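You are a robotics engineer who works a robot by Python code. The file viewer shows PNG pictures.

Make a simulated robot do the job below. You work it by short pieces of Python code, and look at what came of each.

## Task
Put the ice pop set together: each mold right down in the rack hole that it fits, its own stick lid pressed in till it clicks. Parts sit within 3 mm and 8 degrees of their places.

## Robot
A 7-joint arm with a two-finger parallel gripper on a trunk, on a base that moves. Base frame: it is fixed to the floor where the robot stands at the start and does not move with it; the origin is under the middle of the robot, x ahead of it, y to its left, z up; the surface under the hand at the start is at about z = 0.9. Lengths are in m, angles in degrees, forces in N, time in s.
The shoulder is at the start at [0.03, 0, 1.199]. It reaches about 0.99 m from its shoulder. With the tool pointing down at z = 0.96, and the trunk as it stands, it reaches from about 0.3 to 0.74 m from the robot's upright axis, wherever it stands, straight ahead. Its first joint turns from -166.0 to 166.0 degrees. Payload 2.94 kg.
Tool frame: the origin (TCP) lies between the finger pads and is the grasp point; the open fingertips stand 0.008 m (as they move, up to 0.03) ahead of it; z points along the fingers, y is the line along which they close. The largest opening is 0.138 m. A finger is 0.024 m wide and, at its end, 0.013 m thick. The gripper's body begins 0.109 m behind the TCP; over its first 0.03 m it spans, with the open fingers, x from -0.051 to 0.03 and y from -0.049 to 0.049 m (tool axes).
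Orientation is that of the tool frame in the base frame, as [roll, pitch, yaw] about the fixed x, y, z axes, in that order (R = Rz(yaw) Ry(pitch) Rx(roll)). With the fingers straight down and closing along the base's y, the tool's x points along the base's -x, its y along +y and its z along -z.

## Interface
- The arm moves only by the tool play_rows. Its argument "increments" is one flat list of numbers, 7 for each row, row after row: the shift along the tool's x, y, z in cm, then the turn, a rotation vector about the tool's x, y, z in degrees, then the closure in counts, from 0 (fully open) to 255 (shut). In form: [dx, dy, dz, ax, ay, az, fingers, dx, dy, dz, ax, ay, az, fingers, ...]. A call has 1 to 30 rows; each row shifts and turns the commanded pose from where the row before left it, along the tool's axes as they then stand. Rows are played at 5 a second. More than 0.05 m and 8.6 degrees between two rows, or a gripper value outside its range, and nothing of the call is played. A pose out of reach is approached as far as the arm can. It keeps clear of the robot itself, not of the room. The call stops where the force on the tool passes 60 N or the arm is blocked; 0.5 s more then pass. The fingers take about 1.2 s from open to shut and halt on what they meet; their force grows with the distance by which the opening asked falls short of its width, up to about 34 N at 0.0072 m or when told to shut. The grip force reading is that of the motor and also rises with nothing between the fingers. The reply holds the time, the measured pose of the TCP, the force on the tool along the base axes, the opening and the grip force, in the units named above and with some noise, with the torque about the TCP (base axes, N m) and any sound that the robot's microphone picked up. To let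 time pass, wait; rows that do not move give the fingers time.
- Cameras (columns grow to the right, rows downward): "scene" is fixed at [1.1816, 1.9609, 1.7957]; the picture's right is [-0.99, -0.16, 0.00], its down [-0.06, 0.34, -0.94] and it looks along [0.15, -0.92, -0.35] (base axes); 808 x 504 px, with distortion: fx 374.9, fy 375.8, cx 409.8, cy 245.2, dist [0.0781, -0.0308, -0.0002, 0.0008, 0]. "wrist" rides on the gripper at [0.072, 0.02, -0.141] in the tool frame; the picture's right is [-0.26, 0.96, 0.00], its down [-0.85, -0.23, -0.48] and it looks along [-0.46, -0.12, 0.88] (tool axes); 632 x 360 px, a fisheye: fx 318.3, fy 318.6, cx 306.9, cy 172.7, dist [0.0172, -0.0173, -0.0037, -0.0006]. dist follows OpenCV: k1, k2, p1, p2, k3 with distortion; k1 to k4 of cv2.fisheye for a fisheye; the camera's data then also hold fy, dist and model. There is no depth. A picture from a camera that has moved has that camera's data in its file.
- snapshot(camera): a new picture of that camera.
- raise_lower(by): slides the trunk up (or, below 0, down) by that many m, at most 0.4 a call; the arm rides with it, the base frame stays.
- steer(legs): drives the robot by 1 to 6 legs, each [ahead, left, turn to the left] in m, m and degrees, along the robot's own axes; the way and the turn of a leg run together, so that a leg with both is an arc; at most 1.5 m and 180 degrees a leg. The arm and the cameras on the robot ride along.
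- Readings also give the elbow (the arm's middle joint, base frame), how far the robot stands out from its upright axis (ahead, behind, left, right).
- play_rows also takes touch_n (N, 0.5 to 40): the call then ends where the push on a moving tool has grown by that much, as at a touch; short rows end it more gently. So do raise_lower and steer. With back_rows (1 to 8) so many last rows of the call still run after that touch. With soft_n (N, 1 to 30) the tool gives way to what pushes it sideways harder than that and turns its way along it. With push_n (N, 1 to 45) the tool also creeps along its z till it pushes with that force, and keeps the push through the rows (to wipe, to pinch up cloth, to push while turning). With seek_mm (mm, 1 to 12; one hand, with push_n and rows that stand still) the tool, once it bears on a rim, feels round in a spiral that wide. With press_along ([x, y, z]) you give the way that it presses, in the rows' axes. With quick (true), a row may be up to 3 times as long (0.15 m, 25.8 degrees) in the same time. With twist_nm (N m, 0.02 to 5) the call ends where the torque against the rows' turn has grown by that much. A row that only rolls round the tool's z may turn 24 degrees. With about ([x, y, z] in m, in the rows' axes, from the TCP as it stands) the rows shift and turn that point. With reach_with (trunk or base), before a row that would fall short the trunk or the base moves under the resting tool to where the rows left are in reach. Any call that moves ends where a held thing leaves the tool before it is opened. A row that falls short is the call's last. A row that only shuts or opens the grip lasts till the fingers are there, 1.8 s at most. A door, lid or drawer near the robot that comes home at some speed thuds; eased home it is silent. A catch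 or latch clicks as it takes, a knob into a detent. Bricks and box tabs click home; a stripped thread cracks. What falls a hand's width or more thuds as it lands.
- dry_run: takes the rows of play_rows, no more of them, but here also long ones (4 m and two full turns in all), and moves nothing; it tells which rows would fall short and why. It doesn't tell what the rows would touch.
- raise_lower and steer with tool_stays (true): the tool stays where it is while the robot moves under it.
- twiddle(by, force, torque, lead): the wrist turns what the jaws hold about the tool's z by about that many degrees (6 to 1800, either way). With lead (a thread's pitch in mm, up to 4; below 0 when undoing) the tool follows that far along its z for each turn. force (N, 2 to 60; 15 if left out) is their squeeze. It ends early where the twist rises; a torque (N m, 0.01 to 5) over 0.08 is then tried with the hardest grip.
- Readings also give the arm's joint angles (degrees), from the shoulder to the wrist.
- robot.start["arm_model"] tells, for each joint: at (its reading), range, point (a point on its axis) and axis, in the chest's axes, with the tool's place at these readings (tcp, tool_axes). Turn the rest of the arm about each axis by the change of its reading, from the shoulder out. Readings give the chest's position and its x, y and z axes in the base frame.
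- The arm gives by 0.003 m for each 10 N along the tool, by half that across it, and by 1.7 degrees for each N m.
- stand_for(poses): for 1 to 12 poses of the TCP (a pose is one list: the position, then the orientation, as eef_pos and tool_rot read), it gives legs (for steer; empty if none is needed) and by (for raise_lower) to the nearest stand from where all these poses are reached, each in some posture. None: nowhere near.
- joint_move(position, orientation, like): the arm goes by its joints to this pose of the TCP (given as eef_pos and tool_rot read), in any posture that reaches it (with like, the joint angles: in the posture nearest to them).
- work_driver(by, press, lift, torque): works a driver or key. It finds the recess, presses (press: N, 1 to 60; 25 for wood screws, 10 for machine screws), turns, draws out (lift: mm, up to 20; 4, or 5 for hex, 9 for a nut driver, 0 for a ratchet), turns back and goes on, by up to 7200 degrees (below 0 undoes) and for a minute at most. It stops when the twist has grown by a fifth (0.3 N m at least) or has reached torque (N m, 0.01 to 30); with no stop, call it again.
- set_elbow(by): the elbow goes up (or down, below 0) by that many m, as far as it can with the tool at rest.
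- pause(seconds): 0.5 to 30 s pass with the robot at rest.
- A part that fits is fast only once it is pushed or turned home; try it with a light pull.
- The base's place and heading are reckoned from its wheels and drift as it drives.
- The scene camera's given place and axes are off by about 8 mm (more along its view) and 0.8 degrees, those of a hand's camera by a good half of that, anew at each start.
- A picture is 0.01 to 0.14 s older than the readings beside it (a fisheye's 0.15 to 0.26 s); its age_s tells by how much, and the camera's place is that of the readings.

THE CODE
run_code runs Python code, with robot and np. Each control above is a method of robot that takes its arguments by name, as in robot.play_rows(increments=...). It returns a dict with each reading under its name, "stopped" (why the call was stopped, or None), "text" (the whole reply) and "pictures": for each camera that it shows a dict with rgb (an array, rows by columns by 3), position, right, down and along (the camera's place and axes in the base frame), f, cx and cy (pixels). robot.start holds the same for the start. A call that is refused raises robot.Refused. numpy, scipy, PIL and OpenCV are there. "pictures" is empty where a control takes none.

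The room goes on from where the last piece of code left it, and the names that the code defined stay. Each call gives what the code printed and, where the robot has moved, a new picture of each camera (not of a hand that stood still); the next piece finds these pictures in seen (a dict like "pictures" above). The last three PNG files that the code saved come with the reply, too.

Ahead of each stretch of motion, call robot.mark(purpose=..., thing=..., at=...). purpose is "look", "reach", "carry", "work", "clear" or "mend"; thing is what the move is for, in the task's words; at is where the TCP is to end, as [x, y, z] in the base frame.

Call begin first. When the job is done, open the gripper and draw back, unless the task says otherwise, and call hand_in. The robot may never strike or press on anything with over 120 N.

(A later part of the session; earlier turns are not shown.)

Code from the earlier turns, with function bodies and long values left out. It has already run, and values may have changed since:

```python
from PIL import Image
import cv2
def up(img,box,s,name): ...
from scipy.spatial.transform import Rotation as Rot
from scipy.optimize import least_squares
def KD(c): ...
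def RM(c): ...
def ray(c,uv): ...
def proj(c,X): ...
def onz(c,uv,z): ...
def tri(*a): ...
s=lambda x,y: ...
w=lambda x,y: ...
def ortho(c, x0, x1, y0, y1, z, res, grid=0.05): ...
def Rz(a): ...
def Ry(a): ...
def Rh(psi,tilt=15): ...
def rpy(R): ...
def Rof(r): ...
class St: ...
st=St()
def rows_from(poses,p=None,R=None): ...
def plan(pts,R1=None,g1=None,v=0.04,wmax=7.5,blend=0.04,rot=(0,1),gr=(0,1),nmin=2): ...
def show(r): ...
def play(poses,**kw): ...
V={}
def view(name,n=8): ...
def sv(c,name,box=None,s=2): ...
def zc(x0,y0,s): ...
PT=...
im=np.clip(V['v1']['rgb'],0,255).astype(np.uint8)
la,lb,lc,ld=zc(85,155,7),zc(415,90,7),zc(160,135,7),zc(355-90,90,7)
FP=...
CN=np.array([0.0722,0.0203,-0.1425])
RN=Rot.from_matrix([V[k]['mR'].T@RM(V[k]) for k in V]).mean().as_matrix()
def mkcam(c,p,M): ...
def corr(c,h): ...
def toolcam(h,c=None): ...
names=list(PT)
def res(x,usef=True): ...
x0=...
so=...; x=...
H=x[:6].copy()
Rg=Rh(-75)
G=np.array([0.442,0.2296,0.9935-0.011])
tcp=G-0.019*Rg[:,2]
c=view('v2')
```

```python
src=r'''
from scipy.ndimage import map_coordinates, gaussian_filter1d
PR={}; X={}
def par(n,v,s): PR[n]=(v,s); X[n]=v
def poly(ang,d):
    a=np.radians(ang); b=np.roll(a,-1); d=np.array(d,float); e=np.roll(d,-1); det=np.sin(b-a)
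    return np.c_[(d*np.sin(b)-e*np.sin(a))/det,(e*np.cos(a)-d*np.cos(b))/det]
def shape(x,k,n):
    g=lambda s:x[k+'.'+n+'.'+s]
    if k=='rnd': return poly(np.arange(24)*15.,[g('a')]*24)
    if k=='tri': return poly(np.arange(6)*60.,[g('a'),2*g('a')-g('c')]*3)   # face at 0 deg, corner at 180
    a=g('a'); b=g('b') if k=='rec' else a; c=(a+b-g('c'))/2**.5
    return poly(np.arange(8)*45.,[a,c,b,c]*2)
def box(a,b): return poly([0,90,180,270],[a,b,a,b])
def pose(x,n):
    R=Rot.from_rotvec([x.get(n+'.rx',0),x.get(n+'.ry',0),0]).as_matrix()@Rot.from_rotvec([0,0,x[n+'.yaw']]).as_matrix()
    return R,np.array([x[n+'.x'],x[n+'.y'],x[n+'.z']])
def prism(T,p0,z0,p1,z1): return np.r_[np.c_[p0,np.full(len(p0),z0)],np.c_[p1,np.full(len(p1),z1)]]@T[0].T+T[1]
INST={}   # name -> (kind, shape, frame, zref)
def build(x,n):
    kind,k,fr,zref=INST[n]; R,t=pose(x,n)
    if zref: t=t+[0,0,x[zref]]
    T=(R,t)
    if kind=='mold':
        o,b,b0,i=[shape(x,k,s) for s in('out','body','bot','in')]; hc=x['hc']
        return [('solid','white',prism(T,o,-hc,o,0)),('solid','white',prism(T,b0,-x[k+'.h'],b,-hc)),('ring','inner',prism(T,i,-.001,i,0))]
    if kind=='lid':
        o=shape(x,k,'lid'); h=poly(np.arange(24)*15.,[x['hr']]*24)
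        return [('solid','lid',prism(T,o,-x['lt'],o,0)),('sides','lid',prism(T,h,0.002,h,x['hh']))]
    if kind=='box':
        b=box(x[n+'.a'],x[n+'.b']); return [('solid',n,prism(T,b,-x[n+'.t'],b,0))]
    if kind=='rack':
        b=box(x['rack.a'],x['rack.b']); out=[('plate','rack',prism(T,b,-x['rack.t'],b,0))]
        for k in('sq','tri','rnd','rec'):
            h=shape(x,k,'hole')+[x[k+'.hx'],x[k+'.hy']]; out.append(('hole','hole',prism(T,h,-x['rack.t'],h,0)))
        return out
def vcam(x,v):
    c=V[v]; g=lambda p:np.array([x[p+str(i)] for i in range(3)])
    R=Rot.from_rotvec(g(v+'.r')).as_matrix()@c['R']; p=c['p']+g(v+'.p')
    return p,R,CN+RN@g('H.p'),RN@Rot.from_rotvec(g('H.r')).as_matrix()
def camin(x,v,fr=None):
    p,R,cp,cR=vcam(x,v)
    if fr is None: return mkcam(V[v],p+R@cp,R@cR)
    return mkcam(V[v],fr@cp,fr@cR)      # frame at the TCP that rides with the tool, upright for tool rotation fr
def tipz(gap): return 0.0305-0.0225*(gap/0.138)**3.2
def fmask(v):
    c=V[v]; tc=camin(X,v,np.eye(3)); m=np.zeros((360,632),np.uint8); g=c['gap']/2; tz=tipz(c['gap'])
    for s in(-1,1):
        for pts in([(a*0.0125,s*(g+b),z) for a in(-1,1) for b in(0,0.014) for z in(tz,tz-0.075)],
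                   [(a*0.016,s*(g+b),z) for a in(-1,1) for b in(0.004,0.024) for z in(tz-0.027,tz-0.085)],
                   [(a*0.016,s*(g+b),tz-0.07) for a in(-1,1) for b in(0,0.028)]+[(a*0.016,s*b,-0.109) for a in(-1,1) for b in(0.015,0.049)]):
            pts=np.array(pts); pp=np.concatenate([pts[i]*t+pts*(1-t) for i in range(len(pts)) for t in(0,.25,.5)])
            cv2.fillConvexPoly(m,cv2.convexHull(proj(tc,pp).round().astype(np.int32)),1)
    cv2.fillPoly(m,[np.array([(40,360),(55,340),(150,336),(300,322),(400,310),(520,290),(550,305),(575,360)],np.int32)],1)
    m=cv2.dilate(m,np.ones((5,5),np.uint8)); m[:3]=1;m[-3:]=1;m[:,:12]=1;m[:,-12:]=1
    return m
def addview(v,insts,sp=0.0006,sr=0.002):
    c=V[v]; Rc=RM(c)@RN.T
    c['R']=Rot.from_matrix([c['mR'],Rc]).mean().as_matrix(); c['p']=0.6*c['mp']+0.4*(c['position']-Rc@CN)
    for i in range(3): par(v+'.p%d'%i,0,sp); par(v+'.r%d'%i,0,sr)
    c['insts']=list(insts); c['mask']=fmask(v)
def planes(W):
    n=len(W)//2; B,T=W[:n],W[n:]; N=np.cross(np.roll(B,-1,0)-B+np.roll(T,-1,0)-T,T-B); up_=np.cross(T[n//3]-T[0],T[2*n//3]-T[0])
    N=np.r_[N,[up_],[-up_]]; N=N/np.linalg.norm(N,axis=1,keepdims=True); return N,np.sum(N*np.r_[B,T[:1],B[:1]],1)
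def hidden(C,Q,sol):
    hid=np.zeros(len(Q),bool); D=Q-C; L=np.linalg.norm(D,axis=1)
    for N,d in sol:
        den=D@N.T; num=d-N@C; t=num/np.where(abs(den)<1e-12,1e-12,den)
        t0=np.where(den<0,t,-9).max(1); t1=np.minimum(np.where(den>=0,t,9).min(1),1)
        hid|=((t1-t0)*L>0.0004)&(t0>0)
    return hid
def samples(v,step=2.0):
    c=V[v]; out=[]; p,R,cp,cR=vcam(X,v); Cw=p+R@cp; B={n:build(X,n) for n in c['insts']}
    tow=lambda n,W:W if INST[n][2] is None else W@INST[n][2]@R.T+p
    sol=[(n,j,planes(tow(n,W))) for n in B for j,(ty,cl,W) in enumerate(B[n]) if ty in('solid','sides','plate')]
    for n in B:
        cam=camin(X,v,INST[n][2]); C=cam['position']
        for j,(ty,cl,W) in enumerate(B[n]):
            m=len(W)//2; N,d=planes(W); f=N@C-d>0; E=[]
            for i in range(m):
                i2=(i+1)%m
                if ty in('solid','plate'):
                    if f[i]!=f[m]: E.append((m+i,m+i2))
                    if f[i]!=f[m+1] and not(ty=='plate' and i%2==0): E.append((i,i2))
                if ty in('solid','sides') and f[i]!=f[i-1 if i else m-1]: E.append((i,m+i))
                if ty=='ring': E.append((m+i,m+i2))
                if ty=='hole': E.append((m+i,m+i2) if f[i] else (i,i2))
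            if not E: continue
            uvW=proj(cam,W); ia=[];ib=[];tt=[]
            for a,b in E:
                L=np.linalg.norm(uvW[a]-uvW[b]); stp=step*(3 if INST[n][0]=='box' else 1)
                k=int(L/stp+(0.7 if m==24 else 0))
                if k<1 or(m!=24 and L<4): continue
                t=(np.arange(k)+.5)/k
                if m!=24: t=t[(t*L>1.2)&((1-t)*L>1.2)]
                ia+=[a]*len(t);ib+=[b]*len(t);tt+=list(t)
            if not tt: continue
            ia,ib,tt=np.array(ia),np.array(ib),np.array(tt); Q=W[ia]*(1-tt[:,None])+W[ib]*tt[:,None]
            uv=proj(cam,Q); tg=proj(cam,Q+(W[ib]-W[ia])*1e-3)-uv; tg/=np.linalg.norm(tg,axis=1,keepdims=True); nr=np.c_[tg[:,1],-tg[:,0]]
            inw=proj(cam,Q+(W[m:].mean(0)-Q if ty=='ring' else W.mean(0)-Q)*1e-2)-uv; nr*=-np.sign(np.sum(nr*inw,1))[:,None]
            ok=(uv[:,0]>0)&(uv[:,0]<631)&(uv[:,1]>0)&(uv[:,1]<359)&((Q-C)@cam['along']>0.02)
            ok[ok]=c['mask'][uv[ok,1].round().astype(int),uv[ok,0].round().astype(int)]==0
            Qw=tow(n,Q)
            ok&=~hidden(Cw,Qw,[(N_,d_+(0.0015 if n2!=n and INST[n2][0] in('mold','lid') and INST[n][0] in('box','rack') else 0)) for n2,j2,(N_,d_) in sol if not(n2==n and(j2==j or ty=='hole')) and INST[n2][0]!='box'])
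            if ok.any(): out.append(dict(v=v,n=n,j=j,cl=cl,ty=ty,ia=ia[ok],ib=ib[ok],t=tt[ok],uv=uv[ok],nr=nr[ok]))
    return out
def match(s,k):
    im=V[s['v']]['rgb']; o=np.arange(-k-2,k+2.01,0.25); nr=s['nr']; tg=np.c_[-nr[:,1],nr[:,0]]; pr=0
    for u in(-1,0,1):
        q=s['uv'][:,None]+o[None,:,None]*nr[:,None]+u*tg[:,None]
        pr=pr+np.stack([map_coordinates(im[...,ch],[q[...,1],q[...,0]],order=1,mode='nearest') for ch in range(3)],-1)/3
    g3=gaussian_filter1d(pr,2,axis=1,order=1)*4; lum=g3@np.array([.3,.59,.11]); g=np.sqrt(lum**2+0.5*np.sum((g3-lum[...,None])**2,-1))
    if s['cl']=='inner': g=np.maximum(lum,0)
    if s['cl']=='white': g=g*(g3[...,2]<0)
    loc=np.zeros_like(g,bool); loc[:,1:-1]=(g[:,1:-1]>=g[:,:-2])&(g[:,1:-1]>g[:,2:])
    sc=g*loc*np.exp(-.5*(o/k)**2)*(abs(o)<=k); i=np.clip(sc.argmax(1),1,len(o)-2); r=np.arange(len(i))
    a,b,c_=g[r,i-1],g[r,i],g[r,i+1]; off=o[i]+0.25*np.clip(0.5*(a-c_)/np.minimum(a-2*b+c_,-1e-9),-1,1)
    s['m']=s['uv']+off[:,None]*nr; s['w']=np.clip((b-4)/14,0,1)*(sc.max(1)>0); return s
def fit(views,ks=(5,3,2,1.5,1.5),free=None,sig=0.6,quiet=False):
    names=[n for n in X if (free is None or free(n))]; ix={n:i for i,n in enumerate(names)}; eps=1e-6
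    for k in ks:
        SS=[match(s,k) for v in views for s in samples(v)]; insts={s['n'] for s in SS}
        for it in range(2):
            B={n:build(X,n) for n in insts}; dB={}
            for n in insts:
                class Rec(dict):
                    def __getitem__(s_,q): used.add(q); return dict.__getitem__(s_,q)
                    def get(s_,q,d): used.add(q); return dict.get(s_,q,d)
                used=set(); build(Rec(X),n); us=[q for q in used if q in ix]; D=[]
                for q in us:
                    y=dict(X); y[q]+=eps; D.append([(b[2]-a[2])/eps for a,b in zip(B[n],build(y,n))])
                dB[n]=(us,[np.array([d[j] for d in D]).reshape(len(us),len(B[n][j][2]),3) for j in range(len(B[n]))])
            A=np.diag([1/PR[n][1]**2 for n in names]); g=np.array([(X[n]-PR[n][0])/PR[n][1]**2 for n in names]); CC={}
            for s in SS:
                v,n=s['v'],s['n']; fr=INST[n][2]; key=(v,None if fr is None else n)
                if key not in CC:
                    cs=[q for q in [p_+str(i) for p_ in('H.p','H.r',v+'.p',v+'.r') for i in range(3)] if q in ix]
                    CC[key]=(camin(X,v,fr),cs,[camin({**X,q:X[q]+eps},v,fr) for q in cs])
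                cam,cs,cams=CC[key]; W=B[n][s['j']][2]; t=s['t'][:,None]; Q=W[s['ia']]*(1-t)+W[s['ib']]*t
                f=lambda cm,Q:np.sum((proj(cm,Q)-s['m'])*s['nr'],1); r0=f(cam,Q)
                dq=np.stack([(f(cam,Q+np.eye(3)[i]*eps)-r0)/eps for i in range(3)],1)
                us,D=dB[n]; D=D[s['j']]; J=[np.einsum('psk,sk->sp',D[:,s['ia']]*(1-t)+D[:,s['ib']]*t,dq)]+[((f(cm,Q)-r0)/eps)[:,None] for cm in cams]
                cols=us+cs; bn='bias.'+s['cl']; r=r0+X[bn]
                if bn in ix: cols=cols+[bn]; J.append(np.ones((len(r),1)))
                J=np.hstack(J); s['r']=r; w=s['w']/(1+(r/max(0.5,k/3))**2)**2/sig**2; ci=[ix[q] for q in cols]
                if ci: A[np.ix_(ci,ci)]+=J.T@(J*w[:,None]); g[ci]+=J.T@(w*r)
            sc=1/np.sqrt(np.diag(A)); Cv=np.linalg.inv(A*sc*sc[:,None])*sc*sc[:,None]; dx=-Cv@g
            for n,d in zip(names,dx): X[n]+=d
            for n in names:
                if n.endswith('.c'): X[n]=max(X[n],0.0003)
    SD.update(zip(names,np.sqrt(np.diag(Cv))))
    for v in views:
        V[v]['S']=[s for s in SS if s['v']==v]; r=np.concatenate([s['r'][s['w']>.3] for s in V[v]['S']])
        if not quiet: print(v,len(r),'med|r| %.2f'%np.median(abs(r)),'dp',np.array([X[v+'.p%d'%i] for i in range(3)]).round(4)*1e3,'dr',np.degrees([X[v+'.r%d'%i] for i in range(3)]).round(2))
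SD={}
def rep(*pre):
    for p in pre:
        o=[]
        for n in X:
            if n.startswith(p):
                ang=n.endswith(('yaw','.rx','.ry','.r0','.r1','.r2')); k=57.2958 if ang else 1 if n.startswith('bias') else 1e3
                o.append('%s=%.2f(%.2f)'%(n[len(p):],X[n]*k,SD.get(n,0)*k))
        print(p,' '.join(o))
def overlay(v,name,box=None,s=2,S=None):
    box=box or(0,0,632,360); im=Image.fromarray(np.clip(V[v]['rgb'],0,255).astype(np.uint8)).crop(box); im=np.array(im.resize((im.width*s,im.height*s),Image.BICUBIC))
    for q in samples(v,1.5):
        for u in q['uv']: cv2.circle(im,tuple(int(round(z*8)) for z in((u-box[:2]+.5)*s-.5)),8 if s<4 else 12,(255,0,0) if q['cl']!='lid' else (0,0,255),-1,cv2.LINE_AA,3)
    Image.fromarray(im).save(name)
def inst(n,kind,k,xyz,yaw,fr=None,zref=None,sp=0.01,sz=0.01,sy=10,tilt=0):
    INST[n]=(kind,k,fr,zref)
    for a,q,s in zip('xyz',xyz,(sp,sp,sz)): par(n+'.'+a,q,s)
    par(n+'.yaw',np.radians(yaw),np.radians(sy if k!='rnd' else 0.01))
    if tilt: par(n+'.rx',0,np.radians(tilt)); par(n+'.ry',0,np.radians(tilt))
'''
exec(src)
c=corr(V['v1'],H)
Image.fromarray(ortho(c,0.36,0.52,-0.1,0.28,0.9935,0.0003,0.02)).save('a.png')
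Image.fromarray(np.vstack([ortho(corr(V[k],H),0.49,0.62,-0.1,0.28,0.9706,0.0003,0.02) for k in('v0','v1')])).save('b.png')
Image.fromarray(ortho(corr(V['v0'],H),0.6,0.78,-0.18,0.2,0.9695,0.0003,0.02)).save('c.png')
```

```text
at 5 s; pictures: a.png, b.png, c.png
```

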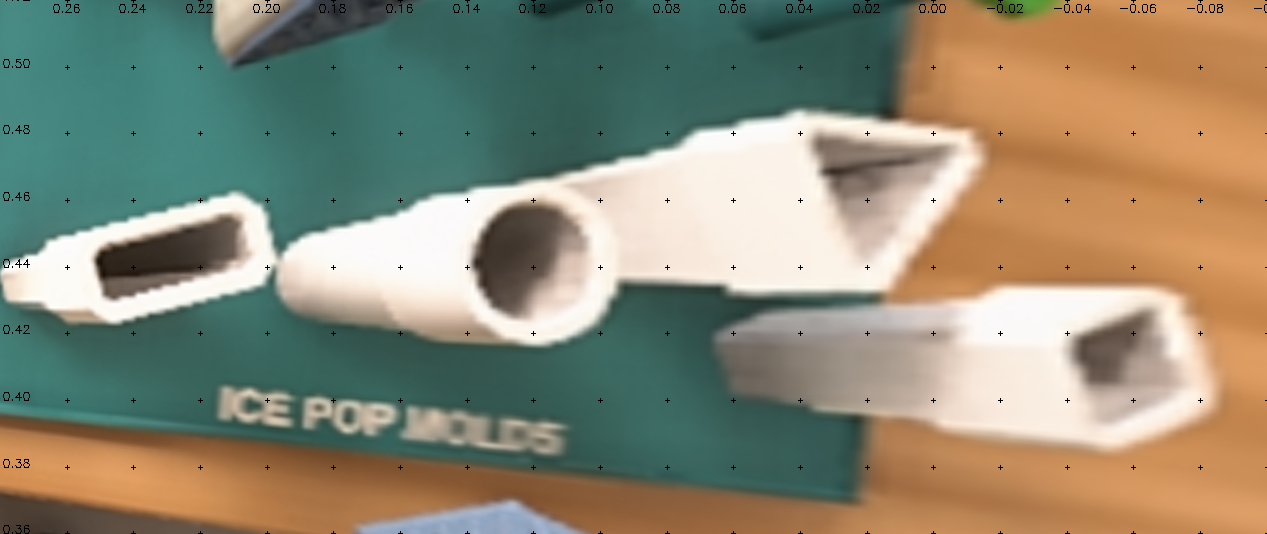

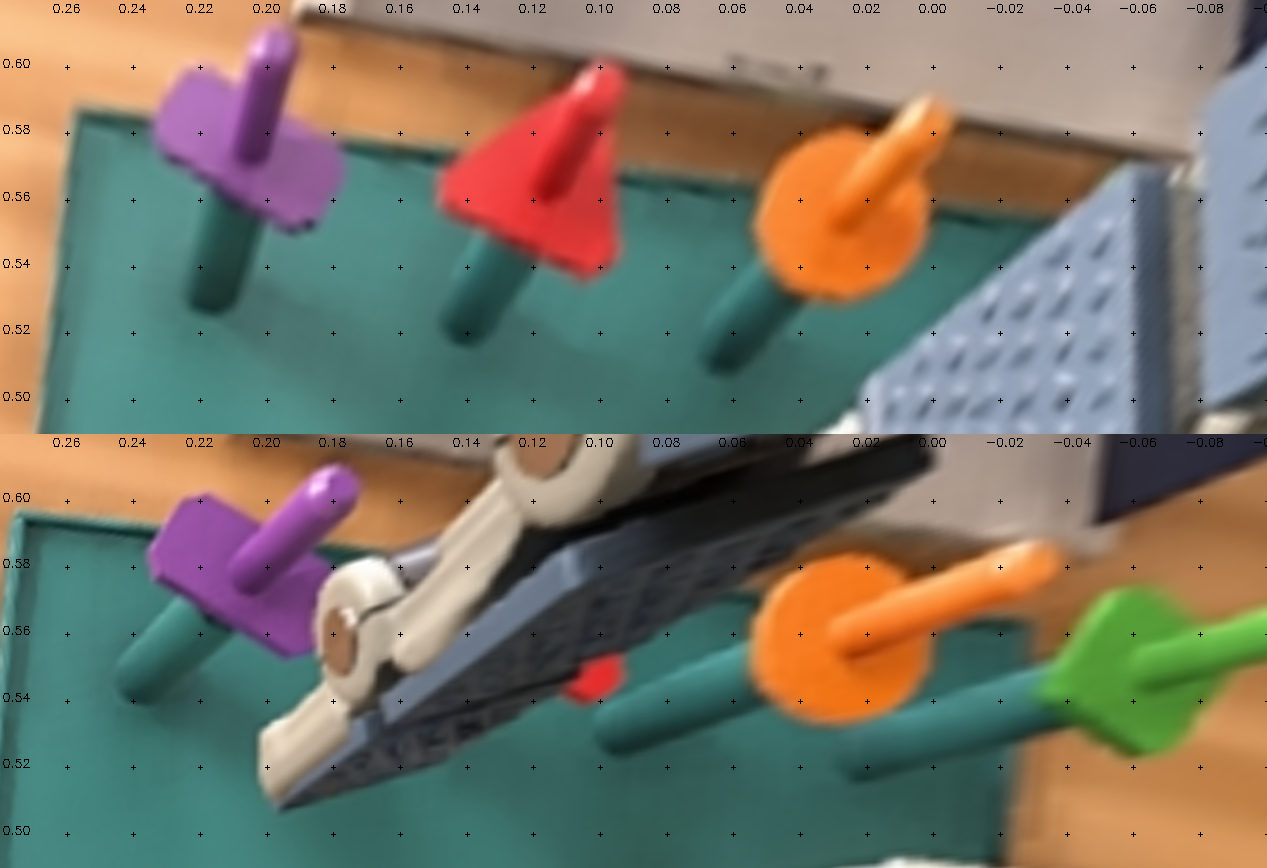

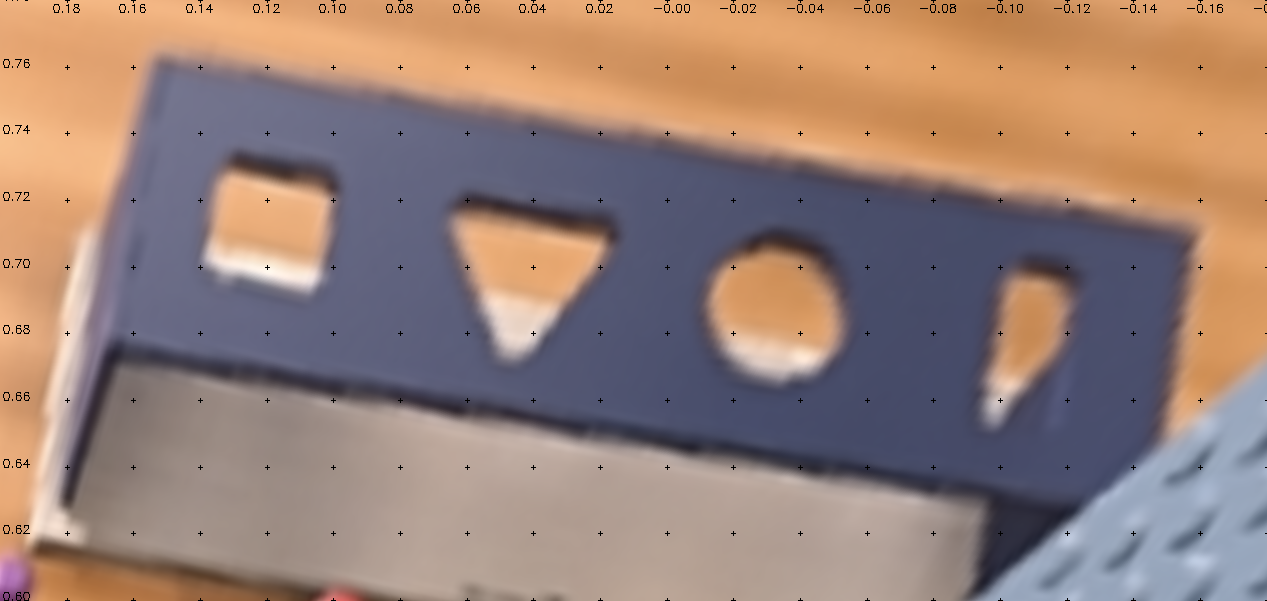

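```python
def setup():
    PR.clear();X.clear();INST.clear()
    for i in range(3): par('H.p%d'%i,0,0.004); par('H.r%d'%i,0,0.008); X['H.p%d'%i]=H[i]; X['H.r%d'%i]=H[3+i]
    dims={'rec':dict(out=(.0285,.013,.004),body=(.024,.009,.003),bot=(.023,.008,.003),lid=(.029,.015,.005),hole=(.026,.011,.003)),
     'sq':dict(out=(.020,.004),body=(.0165,.003),bot=(.0155,.003),lid=(.021,.005),hole=(.018,.002)),
     'tri':dict(out=(.0195,.008),body=(.0155,.005),bot=(.0145,.005),lid=(.020,.008),hole=(.017,.004)),
     'rnd':dict(out=(.024,),body=(.0195,),bot=(.0185,),lid=(.025,),hole=(.021,))}
    dims['rec']['in']=(.022,.008,.001);dims['sq']['in']=(.0145,.001);dims['tri']['in']=(.0135,.002);dims['rnd']['in']=(.018,)
    for k,d in dims.items():
        for n,vs in d.items():
            for s_,q in zip('abc' if k=='rec' else 'ac',vs): par('%s.%s.%s'%(k,n,s_),q,0.002)
        par(k+'.h',0.088,0.005)
    par('hc',0.028,0.005);par('lt',0.003,0.001);par('hr',0.0055,0.002);par('hh',0.037,1e-5);par('zm',0.9935,0.01);par('zl',0.9706,0.01)
    for b in('white','inner','lid','rack','hole','mat','tab'): par('bias.'+b,0,0.25)
    inst('Mrec','mold','rec',(.4425,.229,0),-76,zref='zm',sz=1e-4); inst('Mrnd','mold','rnd',(.4415,.121,0),0,zref='zm',sz=1e-4)
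    inst('Mtri','mold','tri',(.465,.0165,0),-5,zref='zm',sz=1e-4); inst('Msq','mold','sq',(.4095,-.058,0),22,zref='zm',sz=1e-4)
    inst('Lrec','lid','rec',(.577,.2055,0),62,zref='zl',sz=1e-4); inst('Ltri','lid','tri',(.5645,.115,0),155,zref='zl',sz=1e-4)
    inst('Lrnd','lid','rnd',(.558,.026,0),0,zref='zl',sz=1e-4); inst('Lsq','lid','sq',(.549,-.063,0),42,zref='zl',sz=1e-4)
    inst('rack','rack',None,(.696,.004,.9695),-9.3)
    par('rack.a',.043,.003);par('rack.b',.159,.004);par('rack.t',.004,.002)
    for k,y in zip(('sq','tri','rnd','rec'),(.114,.038,-.038,-.114)): par(k+'.hx',0,.001); par(k+'.hy',y,.003)
    inst('mat','box',None,(.4927,.0793,.9054),-6.3); par('mat.a',.125,.004);par('mat.b',.190,.004);par('mat.t',.006,.003)
    inst('tab','box',None,(.66,.09,.898),-9.3,sp=.03); par('tab.a',.325,.03);par('tab.b',.495,.03);par('tab.t',.03,.01)
    for v in V: addview(v,list(INST))
setup()
overlay('v0','a.png');overlay('v1','b.png');overlay('v2','c.png')
```

```text
at 5 s; pictures: a.png, b.png, c.png
```

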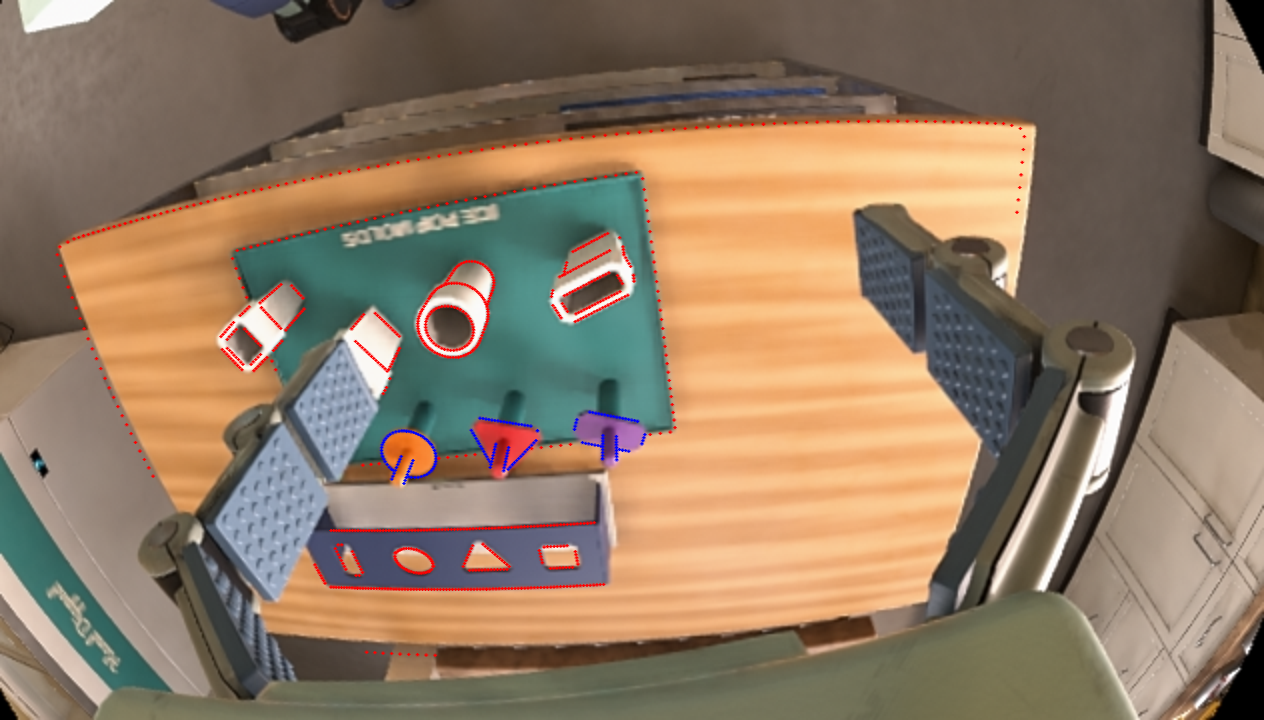

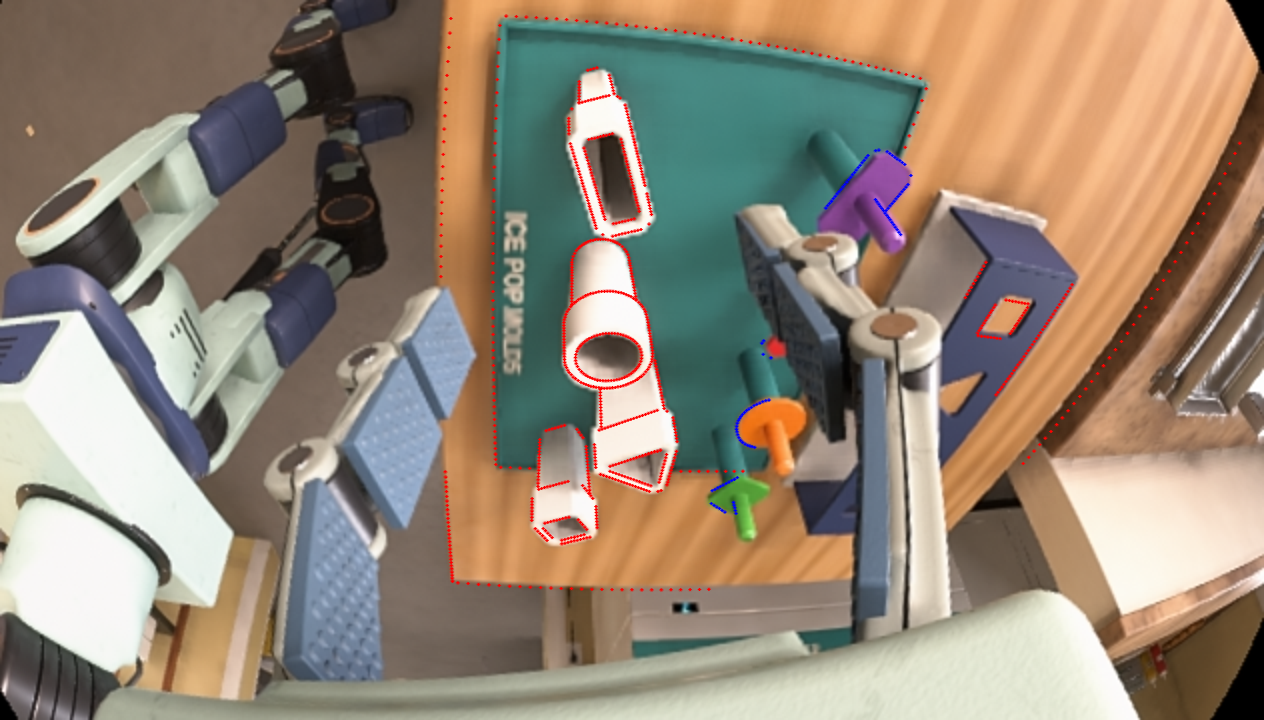

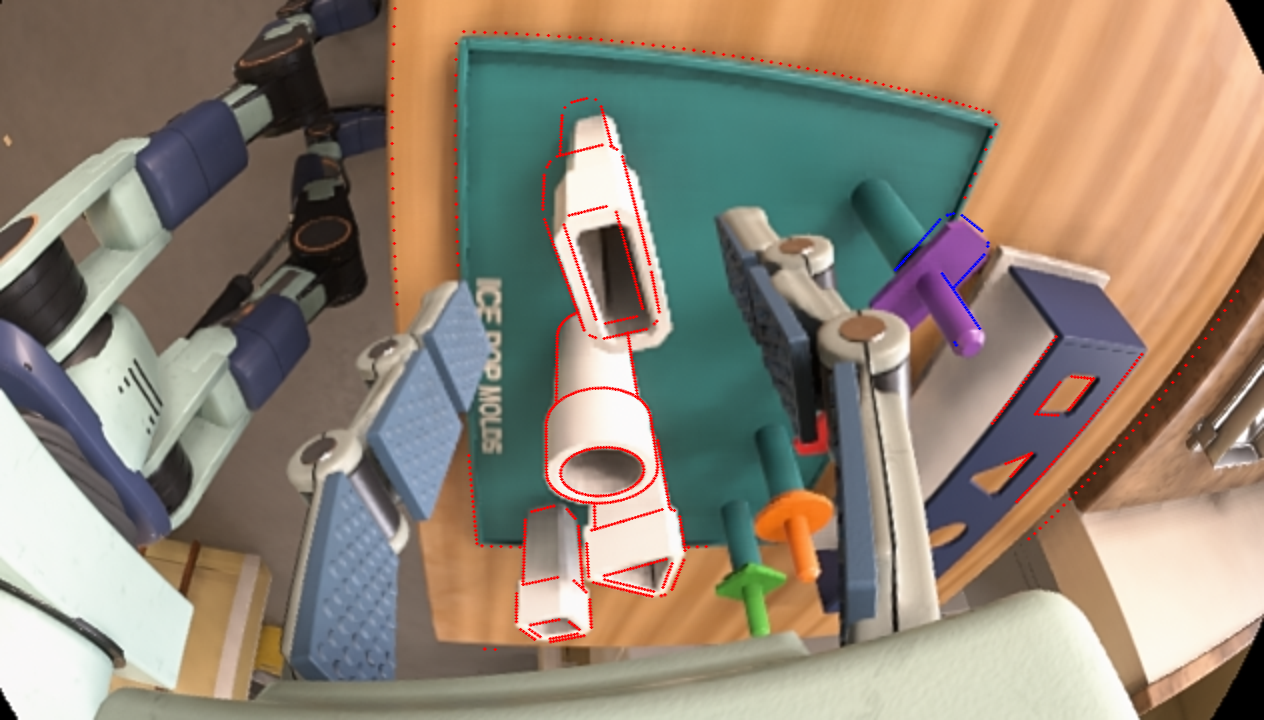

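```python
def fmask(v):
    c=V[v]; tc=camin(X,v,np.eye(3)); m=np.zeros((360,632),np.uint8); g=c['gap']/2; tz=tipz(c['gap'])
    for s in(-1,1):
        for pts in([(a*0.012,s*(g+b),z) for a in(-1,1) for b in(0,0.013) for z in(tz,tz-0.074)],
                   [(a*0.013,s*(g+b),z) for a in(-1,1) for b in(0.006,0.020) for z in(tz-0.029,tz-0.083)],
                   [(a*0.012,s*(g+b),tz-0.076) for a in(-1,1) for b in(0.003,0.021)]+[(a*0.012,s*b,-0.112) for a in(-1,1) for b in(0.009+g*0.33,0.028+g*0.33)]):
            pts=np.array(pts); pp=np.concatenate([pts[i]*t+pts*(1-t) for i in range(len(pts)) for t in(0,.25,.5)])
            cv2.fillConvexPoly(m,cv2.convexHull(proj(tc,pp).round().astype(np.int32)),1)
    cv2.fillPoly(m,[np.array([(40,360),(55,340),(150,336),(300,322),(400,310),(520,290),(550,305),(575,360)],np.int32)],1)
    m=cv2.dilate(m,np.ones((5,5),np.uint8)); m[:3]=1;m[-3:]=1;m[:,:12]=1;m[:,-12:]=1
    return m
new=view('tmp'); V.pop('tmp'); print('change since v2',np.abs(cv2.GaussianBlur(new['rgb']-V['v2']['rgb'],(0,0),1))[50:180,270:340].max())
setup()
X['tab.a']=.315;X['tab.x']=.652;X['tab.y']=.098;X['tab.b']=.5
base=list(INST); inst('Mrec2','mold','rec',(.445,.2225,0),-76,zref='zm',sz=1e-4,tilt=1)
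V['v2']['insts']=[n for n in base if n!='Mrec']+['Mrec2']
import time;t=time.time()
fit(['v0','v1','v2'],ks=(6,4,3,2,1.5,1.5)); print(time.time()-t)
rep('H.','z','h','lt','bias','Mrec.','Mrec2','Mrnd','Mtri','Msq','Lrec','Ltri','Lrnd','Lsq','rack','mat','tab','rec.','sq.','tri.','rnd.')
overlay('v2','c.png')
```

```text
change since v2 4.2312517
v0 834 med|r| 0.16 dp [-0.   0.1  0.1] dr [ 0.01 -0.07  0.08]
v1 894 med|r| 0.15 dp [ 0.1 -0.7 -0.5] dr [ 0.12 -0.13 -0.13]
v2 957 med|r| 0.14 dp [-0.1  0.6  0.4] dr [-0.08  0.14  0.06]
1.8408458232879639
H. p0=4.02(1.30) r0=-0.44(0.08) p1=0.80(1.75) r1=0.26(0.21) p2=3.18(2.58) r2=-0.10(0.26)
z m=994.61(2.96) l=973.77(3.00)
h c=28.64(0.29) r=6.87(0.17) h=37.00(0.01)
lt =3.92(0.47)
bias .white=0.58(0.12) .inner=-0.29(0.13) .lid=0.09(0.14) .rack=0.07(0.19) .hole=-0.01(0.18) .mat=0.26(0.17) .tab=-0.08(0.21)
Mrec. x=443.28(0.83) y=228.84(0.92) z=0.01(0.10) yaw=-76.23(0.43)
Mrec2 .x=446.54(0.83) .y=223.55(0.94) .z=0.01(0.10) .yaw=-75.89(0.39) .rx=-0.16(0.32) .ry=-0.09(0.15)
Mrnd .x=441.27(0.85) .y=120.35(0.91) .z=-0.02(0.10) .yaw=-0.00(0.01)
Mtri .x=463.02(1.24) .y=17.00(1.19) .z=0.01(0.10) .yaw=-7.37(0.68)
Msq .x=408.23(1.55) .y=-58.68(1.28) .z=-0.01(0.10) .yaw=21.86(1.20)
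Lrec .x=577.97(1.08) .y=205.56(1.43) .z=0.01(0.10) .yaw=58.46(0.55)
Ltri .x=567.92(1.15) .y=115.60(1.41) .z=0.00(0.10) .yaw=153.63(1.23)
Lrnd .x=557.66(1.35) .y=26.37(1.48) .z=-0.01(0.10) .yaw=0.00(0.01)
Lsq .x=547.19(1.72) .y=-62.28(1.76) .z=0.00(0.10) .yaw=52.15(2.74)
rack .x=699.58(1.84) .y=1.36(2.60) .z=969.90(3.01) .yaw=-9.45(0.33) .a=45.12(0.63) .b=160.32(1.71) .t=4.14(0.46)
mat .x=492.21(1.08) .y=78.26(1.35) .z=907.42(3.13) .yaw=-6.49(0.33) .a=124.18(0.70) .b=189.83(1.04) .t=8.46(1.34)
tab .x=650.72(1.63) .y=100.89(2.35) .z=899.92(3.16) .yaw=-9.32(0.33) .a=316.33(1.70) .b=499.10(2.26) .t=2.52(2.72)
rec. out.a=29.61(0.28) out.b=13.92(0.13) out.c=6.97(0.36) body.a=24.60(1.53) body.b=10.32(0.57) body.c=2.48(1.56) bot.a=21.50(0.58) bot.b=8.98(0.25) bot.c=4.18(0.68) lid.a=28.19(0.29) lid.b=13.95(0.29) lid.c=5.12(0.48) hole.a=26.10(1.53) hole.b=11.20(0.79) hole.c=3.00(2.00) in.a=23.05(0.21) in.b=8.03(0.12) in.c=1.00(2.00) h=87.41(1.34) hx=0.03(0.95) hy=-116.53(1.55)
sq. out.a=20.15(0.32) out.c=5.87(1.01) body.a=16.42(0.52) body.c=3.11(1.54) bot.a=14.03(0.54) bot.c=3.51(1.50) lid.a=20.49(0.52) lid.c=4.85(1.97) hole.a=17.99(0.41) hole.c=2.00(2.00) in.a=14.58(0.38) in.c=1.00(2.00) h=88.36(0.89) hx=-0.11(0.27) hy=117.43(1.52)
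tri. out.a=19.64(0.28) out.c=9.33(0.60) body.a=16.12(0.49) body.c=4.06(1.19) bot.a=13.39(0.53) bot.c=5.04(1.30) lid.a=19.43(0.36) lid.c=7.58(0.82) hole.a=17.22(0.45) hole.c=4.00(2.00) in.a=13.53(0.32) in.c=2.00(2.00) h=87.81(1.36) hx=-0.12(0.30) hy=38.83(1.44)
rnd. out.a=23.93(0.18) body.a=20.94(0.28) bot.a=16.93(0.28) lid.a=24.26(0.33) hole.a=21.35(0.53) in.a=18.12(0.21) h=88.17(0.68) hx=-0.12(0.40) hy=-39.17(1.44)
at 5 s; pictures: c.png
```

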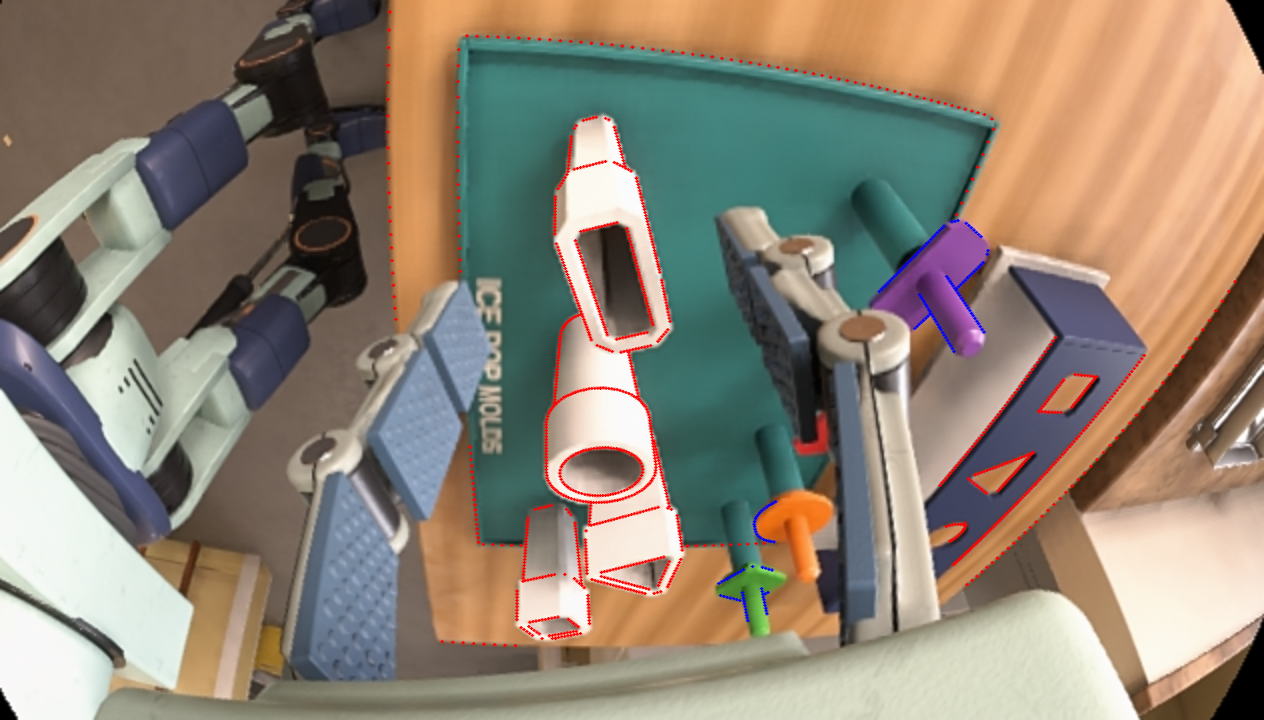

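```python
def fres(y):
    tc=toolcam(y[:6]); r=[y[:3]/0.02,y[3:6]/0.05,y[6:9]/0.0007,[(y[9]-0.008)/0.001,y[13]/0.0006,y[14]/0.0006],y[15:18]/0.003]
    for k,sd_,lv,xs,uv in FP:
        if lv<2:
            q=np.array([xs*y[11],sd_*({'v0':0.138,'v1':0.0835}[k]/2+y[13+(k=='v1')]),y[9+lv]+(y[12] if k=='v1' else 0)])
            r.append((proj(tc,Rot.from_rotvec(y[15:18]).apply(q)+y[6:9])[0]-uv)/0.6)
    return np.concatenate(r)
so=least_squares(fres,np.r_[H,0,0,0,0.008,-0.026,0.012,0.018,0,0,0,0,0],x_scale=0.001); CvF=np.linalg.inv(so.jac.T@so.jac)[:6,:6]
HF=so.x[:6]; AF=np.linalg.inv(CvF); print(so.x,np.sqrt(np.mean(so.fun**2)),np.sqrt(np.diag(CvF)))
src2=src[src.index('def fit('):src.index('SD={}')].replace("            for s in SS:\n                v,n=",
"""            HN=['H.p0','H.p1','H.p2','H.r0','H.r1','H.r2']
            if 'H.p0' in ix:
                hi=[ix[q] for q in HN]; A[np.ix_(hi,hi)]+=AF; g[hi]+=AF@(np.array([X[q] for q in HN])-HF)
            for s in SS:\n                v,n=""")
exec(src2)
fit(['v0','v1','v2'],ks=(2,1.5,1.5)); rep('H.','z','Mrec2','rack')
p,R,_,_=vcam(X,'v2'); print(p,rpy(R),st.p)
```

```text
[ 0.0026  0.0046  0.0067  0.0165  0.0081 -0.0051  0.     -0.     -0.      0.008  -0.0261  0.0114  0.0187  0.     -0.      0.     -0.0001  0.    ] 0.9230116627668096 [0.0014 0.0014 0.0017 0.007  0.0071 0.0033]
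v0 831 med|r| 0.16 dp [-0.3 -0.1 -0.1] dr [ 0.   -0.08  0.07]
v1 891 med|r| 0.15 dp [ 0.3 -0.7 -0.5] dr [ 0.07 -0.14 -0.13]
v2 957 med|r| 0.14 dp [-0.   0.7  0.6] dr [-0.12  0.14  0.06]
H. p0=3.34(0.69) r0=-0.37(0.08) p1=0.76(0.78) r1=0.28(0.13) p2=5.37(1.30) r2=-0.18(0.14)
z m=993.57(1.46) l=972.68(1.55)
Mrec2 .x=446.13(0.58) .y=222.78(0.71) .z=0.01(0.10) .yaw=-75.82(0.28) .rx=-0.16(0.32) .ry=-0.06(0.15)
rack .x=698.60(1.45) .y=1.72(2.12) .z=968.76(1.58) .yaw=-9.38(0.21) .a=44.96(0.63) .b=159.89(1.70) .t=4.13(0.46)
[0.4373 0.2445 1.0392] [-179.8929   15.0414  105.099 ] [0.438  0.2444 1.0395]
at 5 s; pictures: none, as the robot has not moved
```

```python
def sync(v):
    st.p,st.R,_,_=vcam(X,v)
def wpose(n):
    R,t=pose(X,n); z=INST[n][3]
    return t+[0,0,X[z] if z else 0],np.degrees(X[n+'.yaw'])
cnt=lambda gap:int(round(255*(1-gap/0.138)))
sync('v2'); t,yw=wpose('Mrec2'); Rg=Rh(yw); tcp=t-[0,0,0.009]-0.019*Rg[:,2]
robot.mark(purpose='reach',thing='oblong mold',at=list(tcp))
ps=plan([tcp],Rg,140,v=0.015); ps.append((tcp,Rg,cnt(0.0278-0.008)))
r=play(ps)
c=view('v3')
WORLD=[n for n in base if n!='Mrec']
inst('Hrec','mold','rec',Rz(-yw)@(t-tcp),0,fr=Rh(0),sp=0.003,sz=0.003,sy=1,tilt=1.5)
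addview('v3',WORLD+['Hrec']); print(Rz(-yw)@(t-tcp))
fit(['v3'],ks=(5,3,2),free=lambda n:n.startswith(('v3','Hrec')))
fit(list(V),ks=(2,1.5)); rep('H.','z','Hrec','rack'); overlay('v3','a.png'); print(vcam(X,'v3')[0]-st.p)
```

```text
t 6.4 stopped: None | pos [0.4459, 0.2274, 1.0018] rot [-180.0, 15.0, 103.9] F [-0.2, -0.3, 0.3] T [-0.04, -0.01, 0.04] gap 0.0201 gf 0.2
    joint angles: [-24.3, 33.3, 15.9, 101.9, -27.4, 55.5, 131.9]
    joints allow a turn about the tool's z of: [110.0, -330.0]
    meas-cmd mm [ 0.9775 -0.1495 -1.1234] deg [-0.      0.     -0.2843] chest [-0.0003, -0.0002, 1.1995]
[ 0.0049 -0.     -0.0094]
v3 727 med|r| 0.15 dp [-0.  -0.6 -0.3] dr [-0.07  0.09  0.01]
v0 835 med|r| 0.16 dp [-0.3 -0.  -0.1] dr [ 0.01 -0.08  0.06]
v1 894 med|r| 0.16 dp [ 0.3 -0.5 -0.4] dr [ 0.1  -0.16 -0.13]
v2 958 med|r| 0.14 dp [-0.   0.9  0.7] dr [-0.11  0.11  0.06]
v3 721 med|r| 0.12 dp [-0.  -0.4 -0.2] dr [-0.05  0.06  0.01]
H. p0=3.42(0.67) r0=-0.39(0.07) p1=0.72(0.77) r1=0.29(0.13) p2=5.59(1.27) r2=-0.20(0.14)
z m=993.73(1.38) l=972.98(1.43)
Hrec .x=4.92(3.00) .y=-0.95(1.08) .z=-9.29(2.99) .yaw=0.02(1.00) .rx=-0.11(1.46) .ry=0.00(1.50)
rack .x=698.61(1.28) .y=2.10(2.03) .z=969.13(1.46) .yaw=-9.38(0.20) .a=44.85(0.54) .b=159.80(1.66) .t=4.43(0.31)
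[ 0.0006  0.0001 -0.0006]
at 6 s; pictures: scene, wrist, a.png
```

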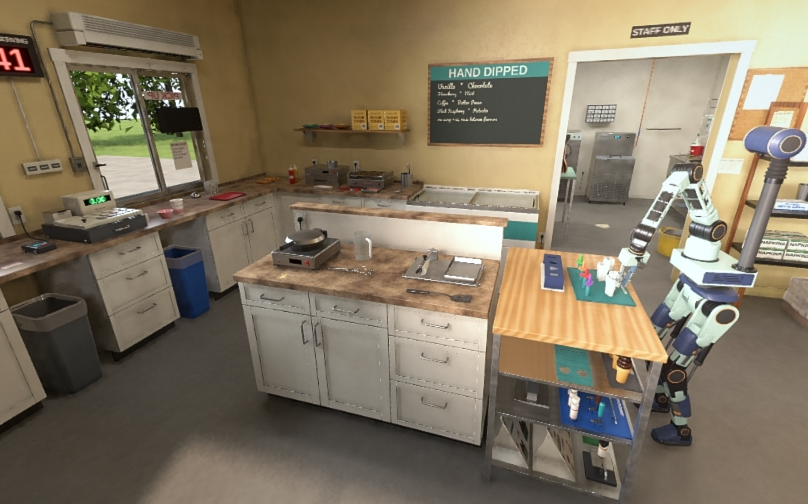

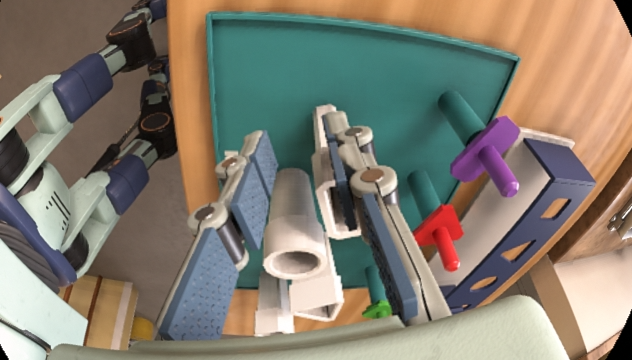

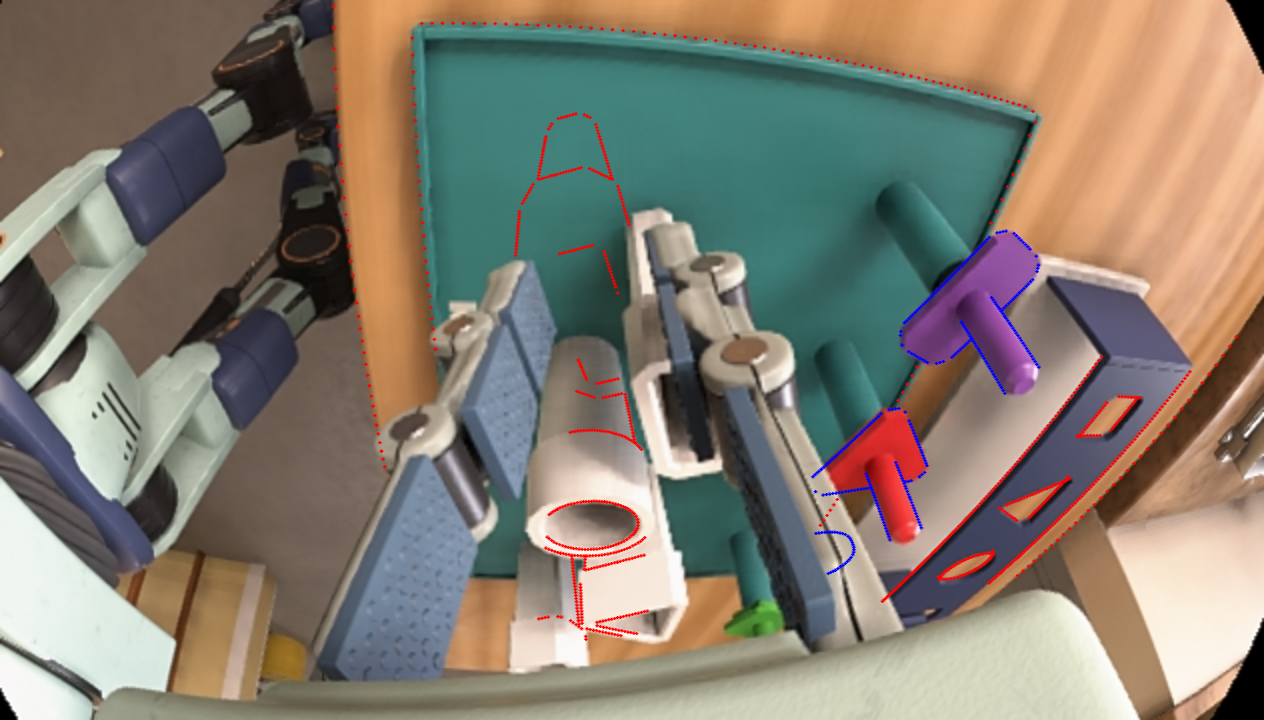

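```python
r=robot.pause(seconds=0.5); st.last=r; show(r)
c=view('v4'); print(c['age_s'],V['v3']['age_s'],V['v2']['age_s'],V['v1']['age_s'])
sv(c,'a.png',(200,70,440,290),5)
sc=np.mean([robot.snapshot(camera='scene')['pictures']['scene']['rgb'].astype(float) for i in range(6)],0)
sv(sc,'b.png',(560,230,670,320),10)
```

```text
t 6.9 stopped: None | pos [0.4459, 0.2275, 1.0019] rot [-180.0, 15.0, 103.9] F [-0.3, 0.2, 0.4] T [-0.01, 0.03, 0.0] gap 0.0201 gf 0.0
    mean force: [-0.02, -0.08, -0.07]
    joint angles: [-24.3, 33.3, 15.9, 101.9, -27.4, 55.5, 131.9]
    meas-cmd mm [ 0.9775 -0.0495 -1.0234] deg [-0.      0.     -0.2843] chest [-0.0003, -0.0002, 1.1995]
0.214 0.238 0.221 0.228
at 7 s; pictures: scene, wrist, a.png, b.png
```

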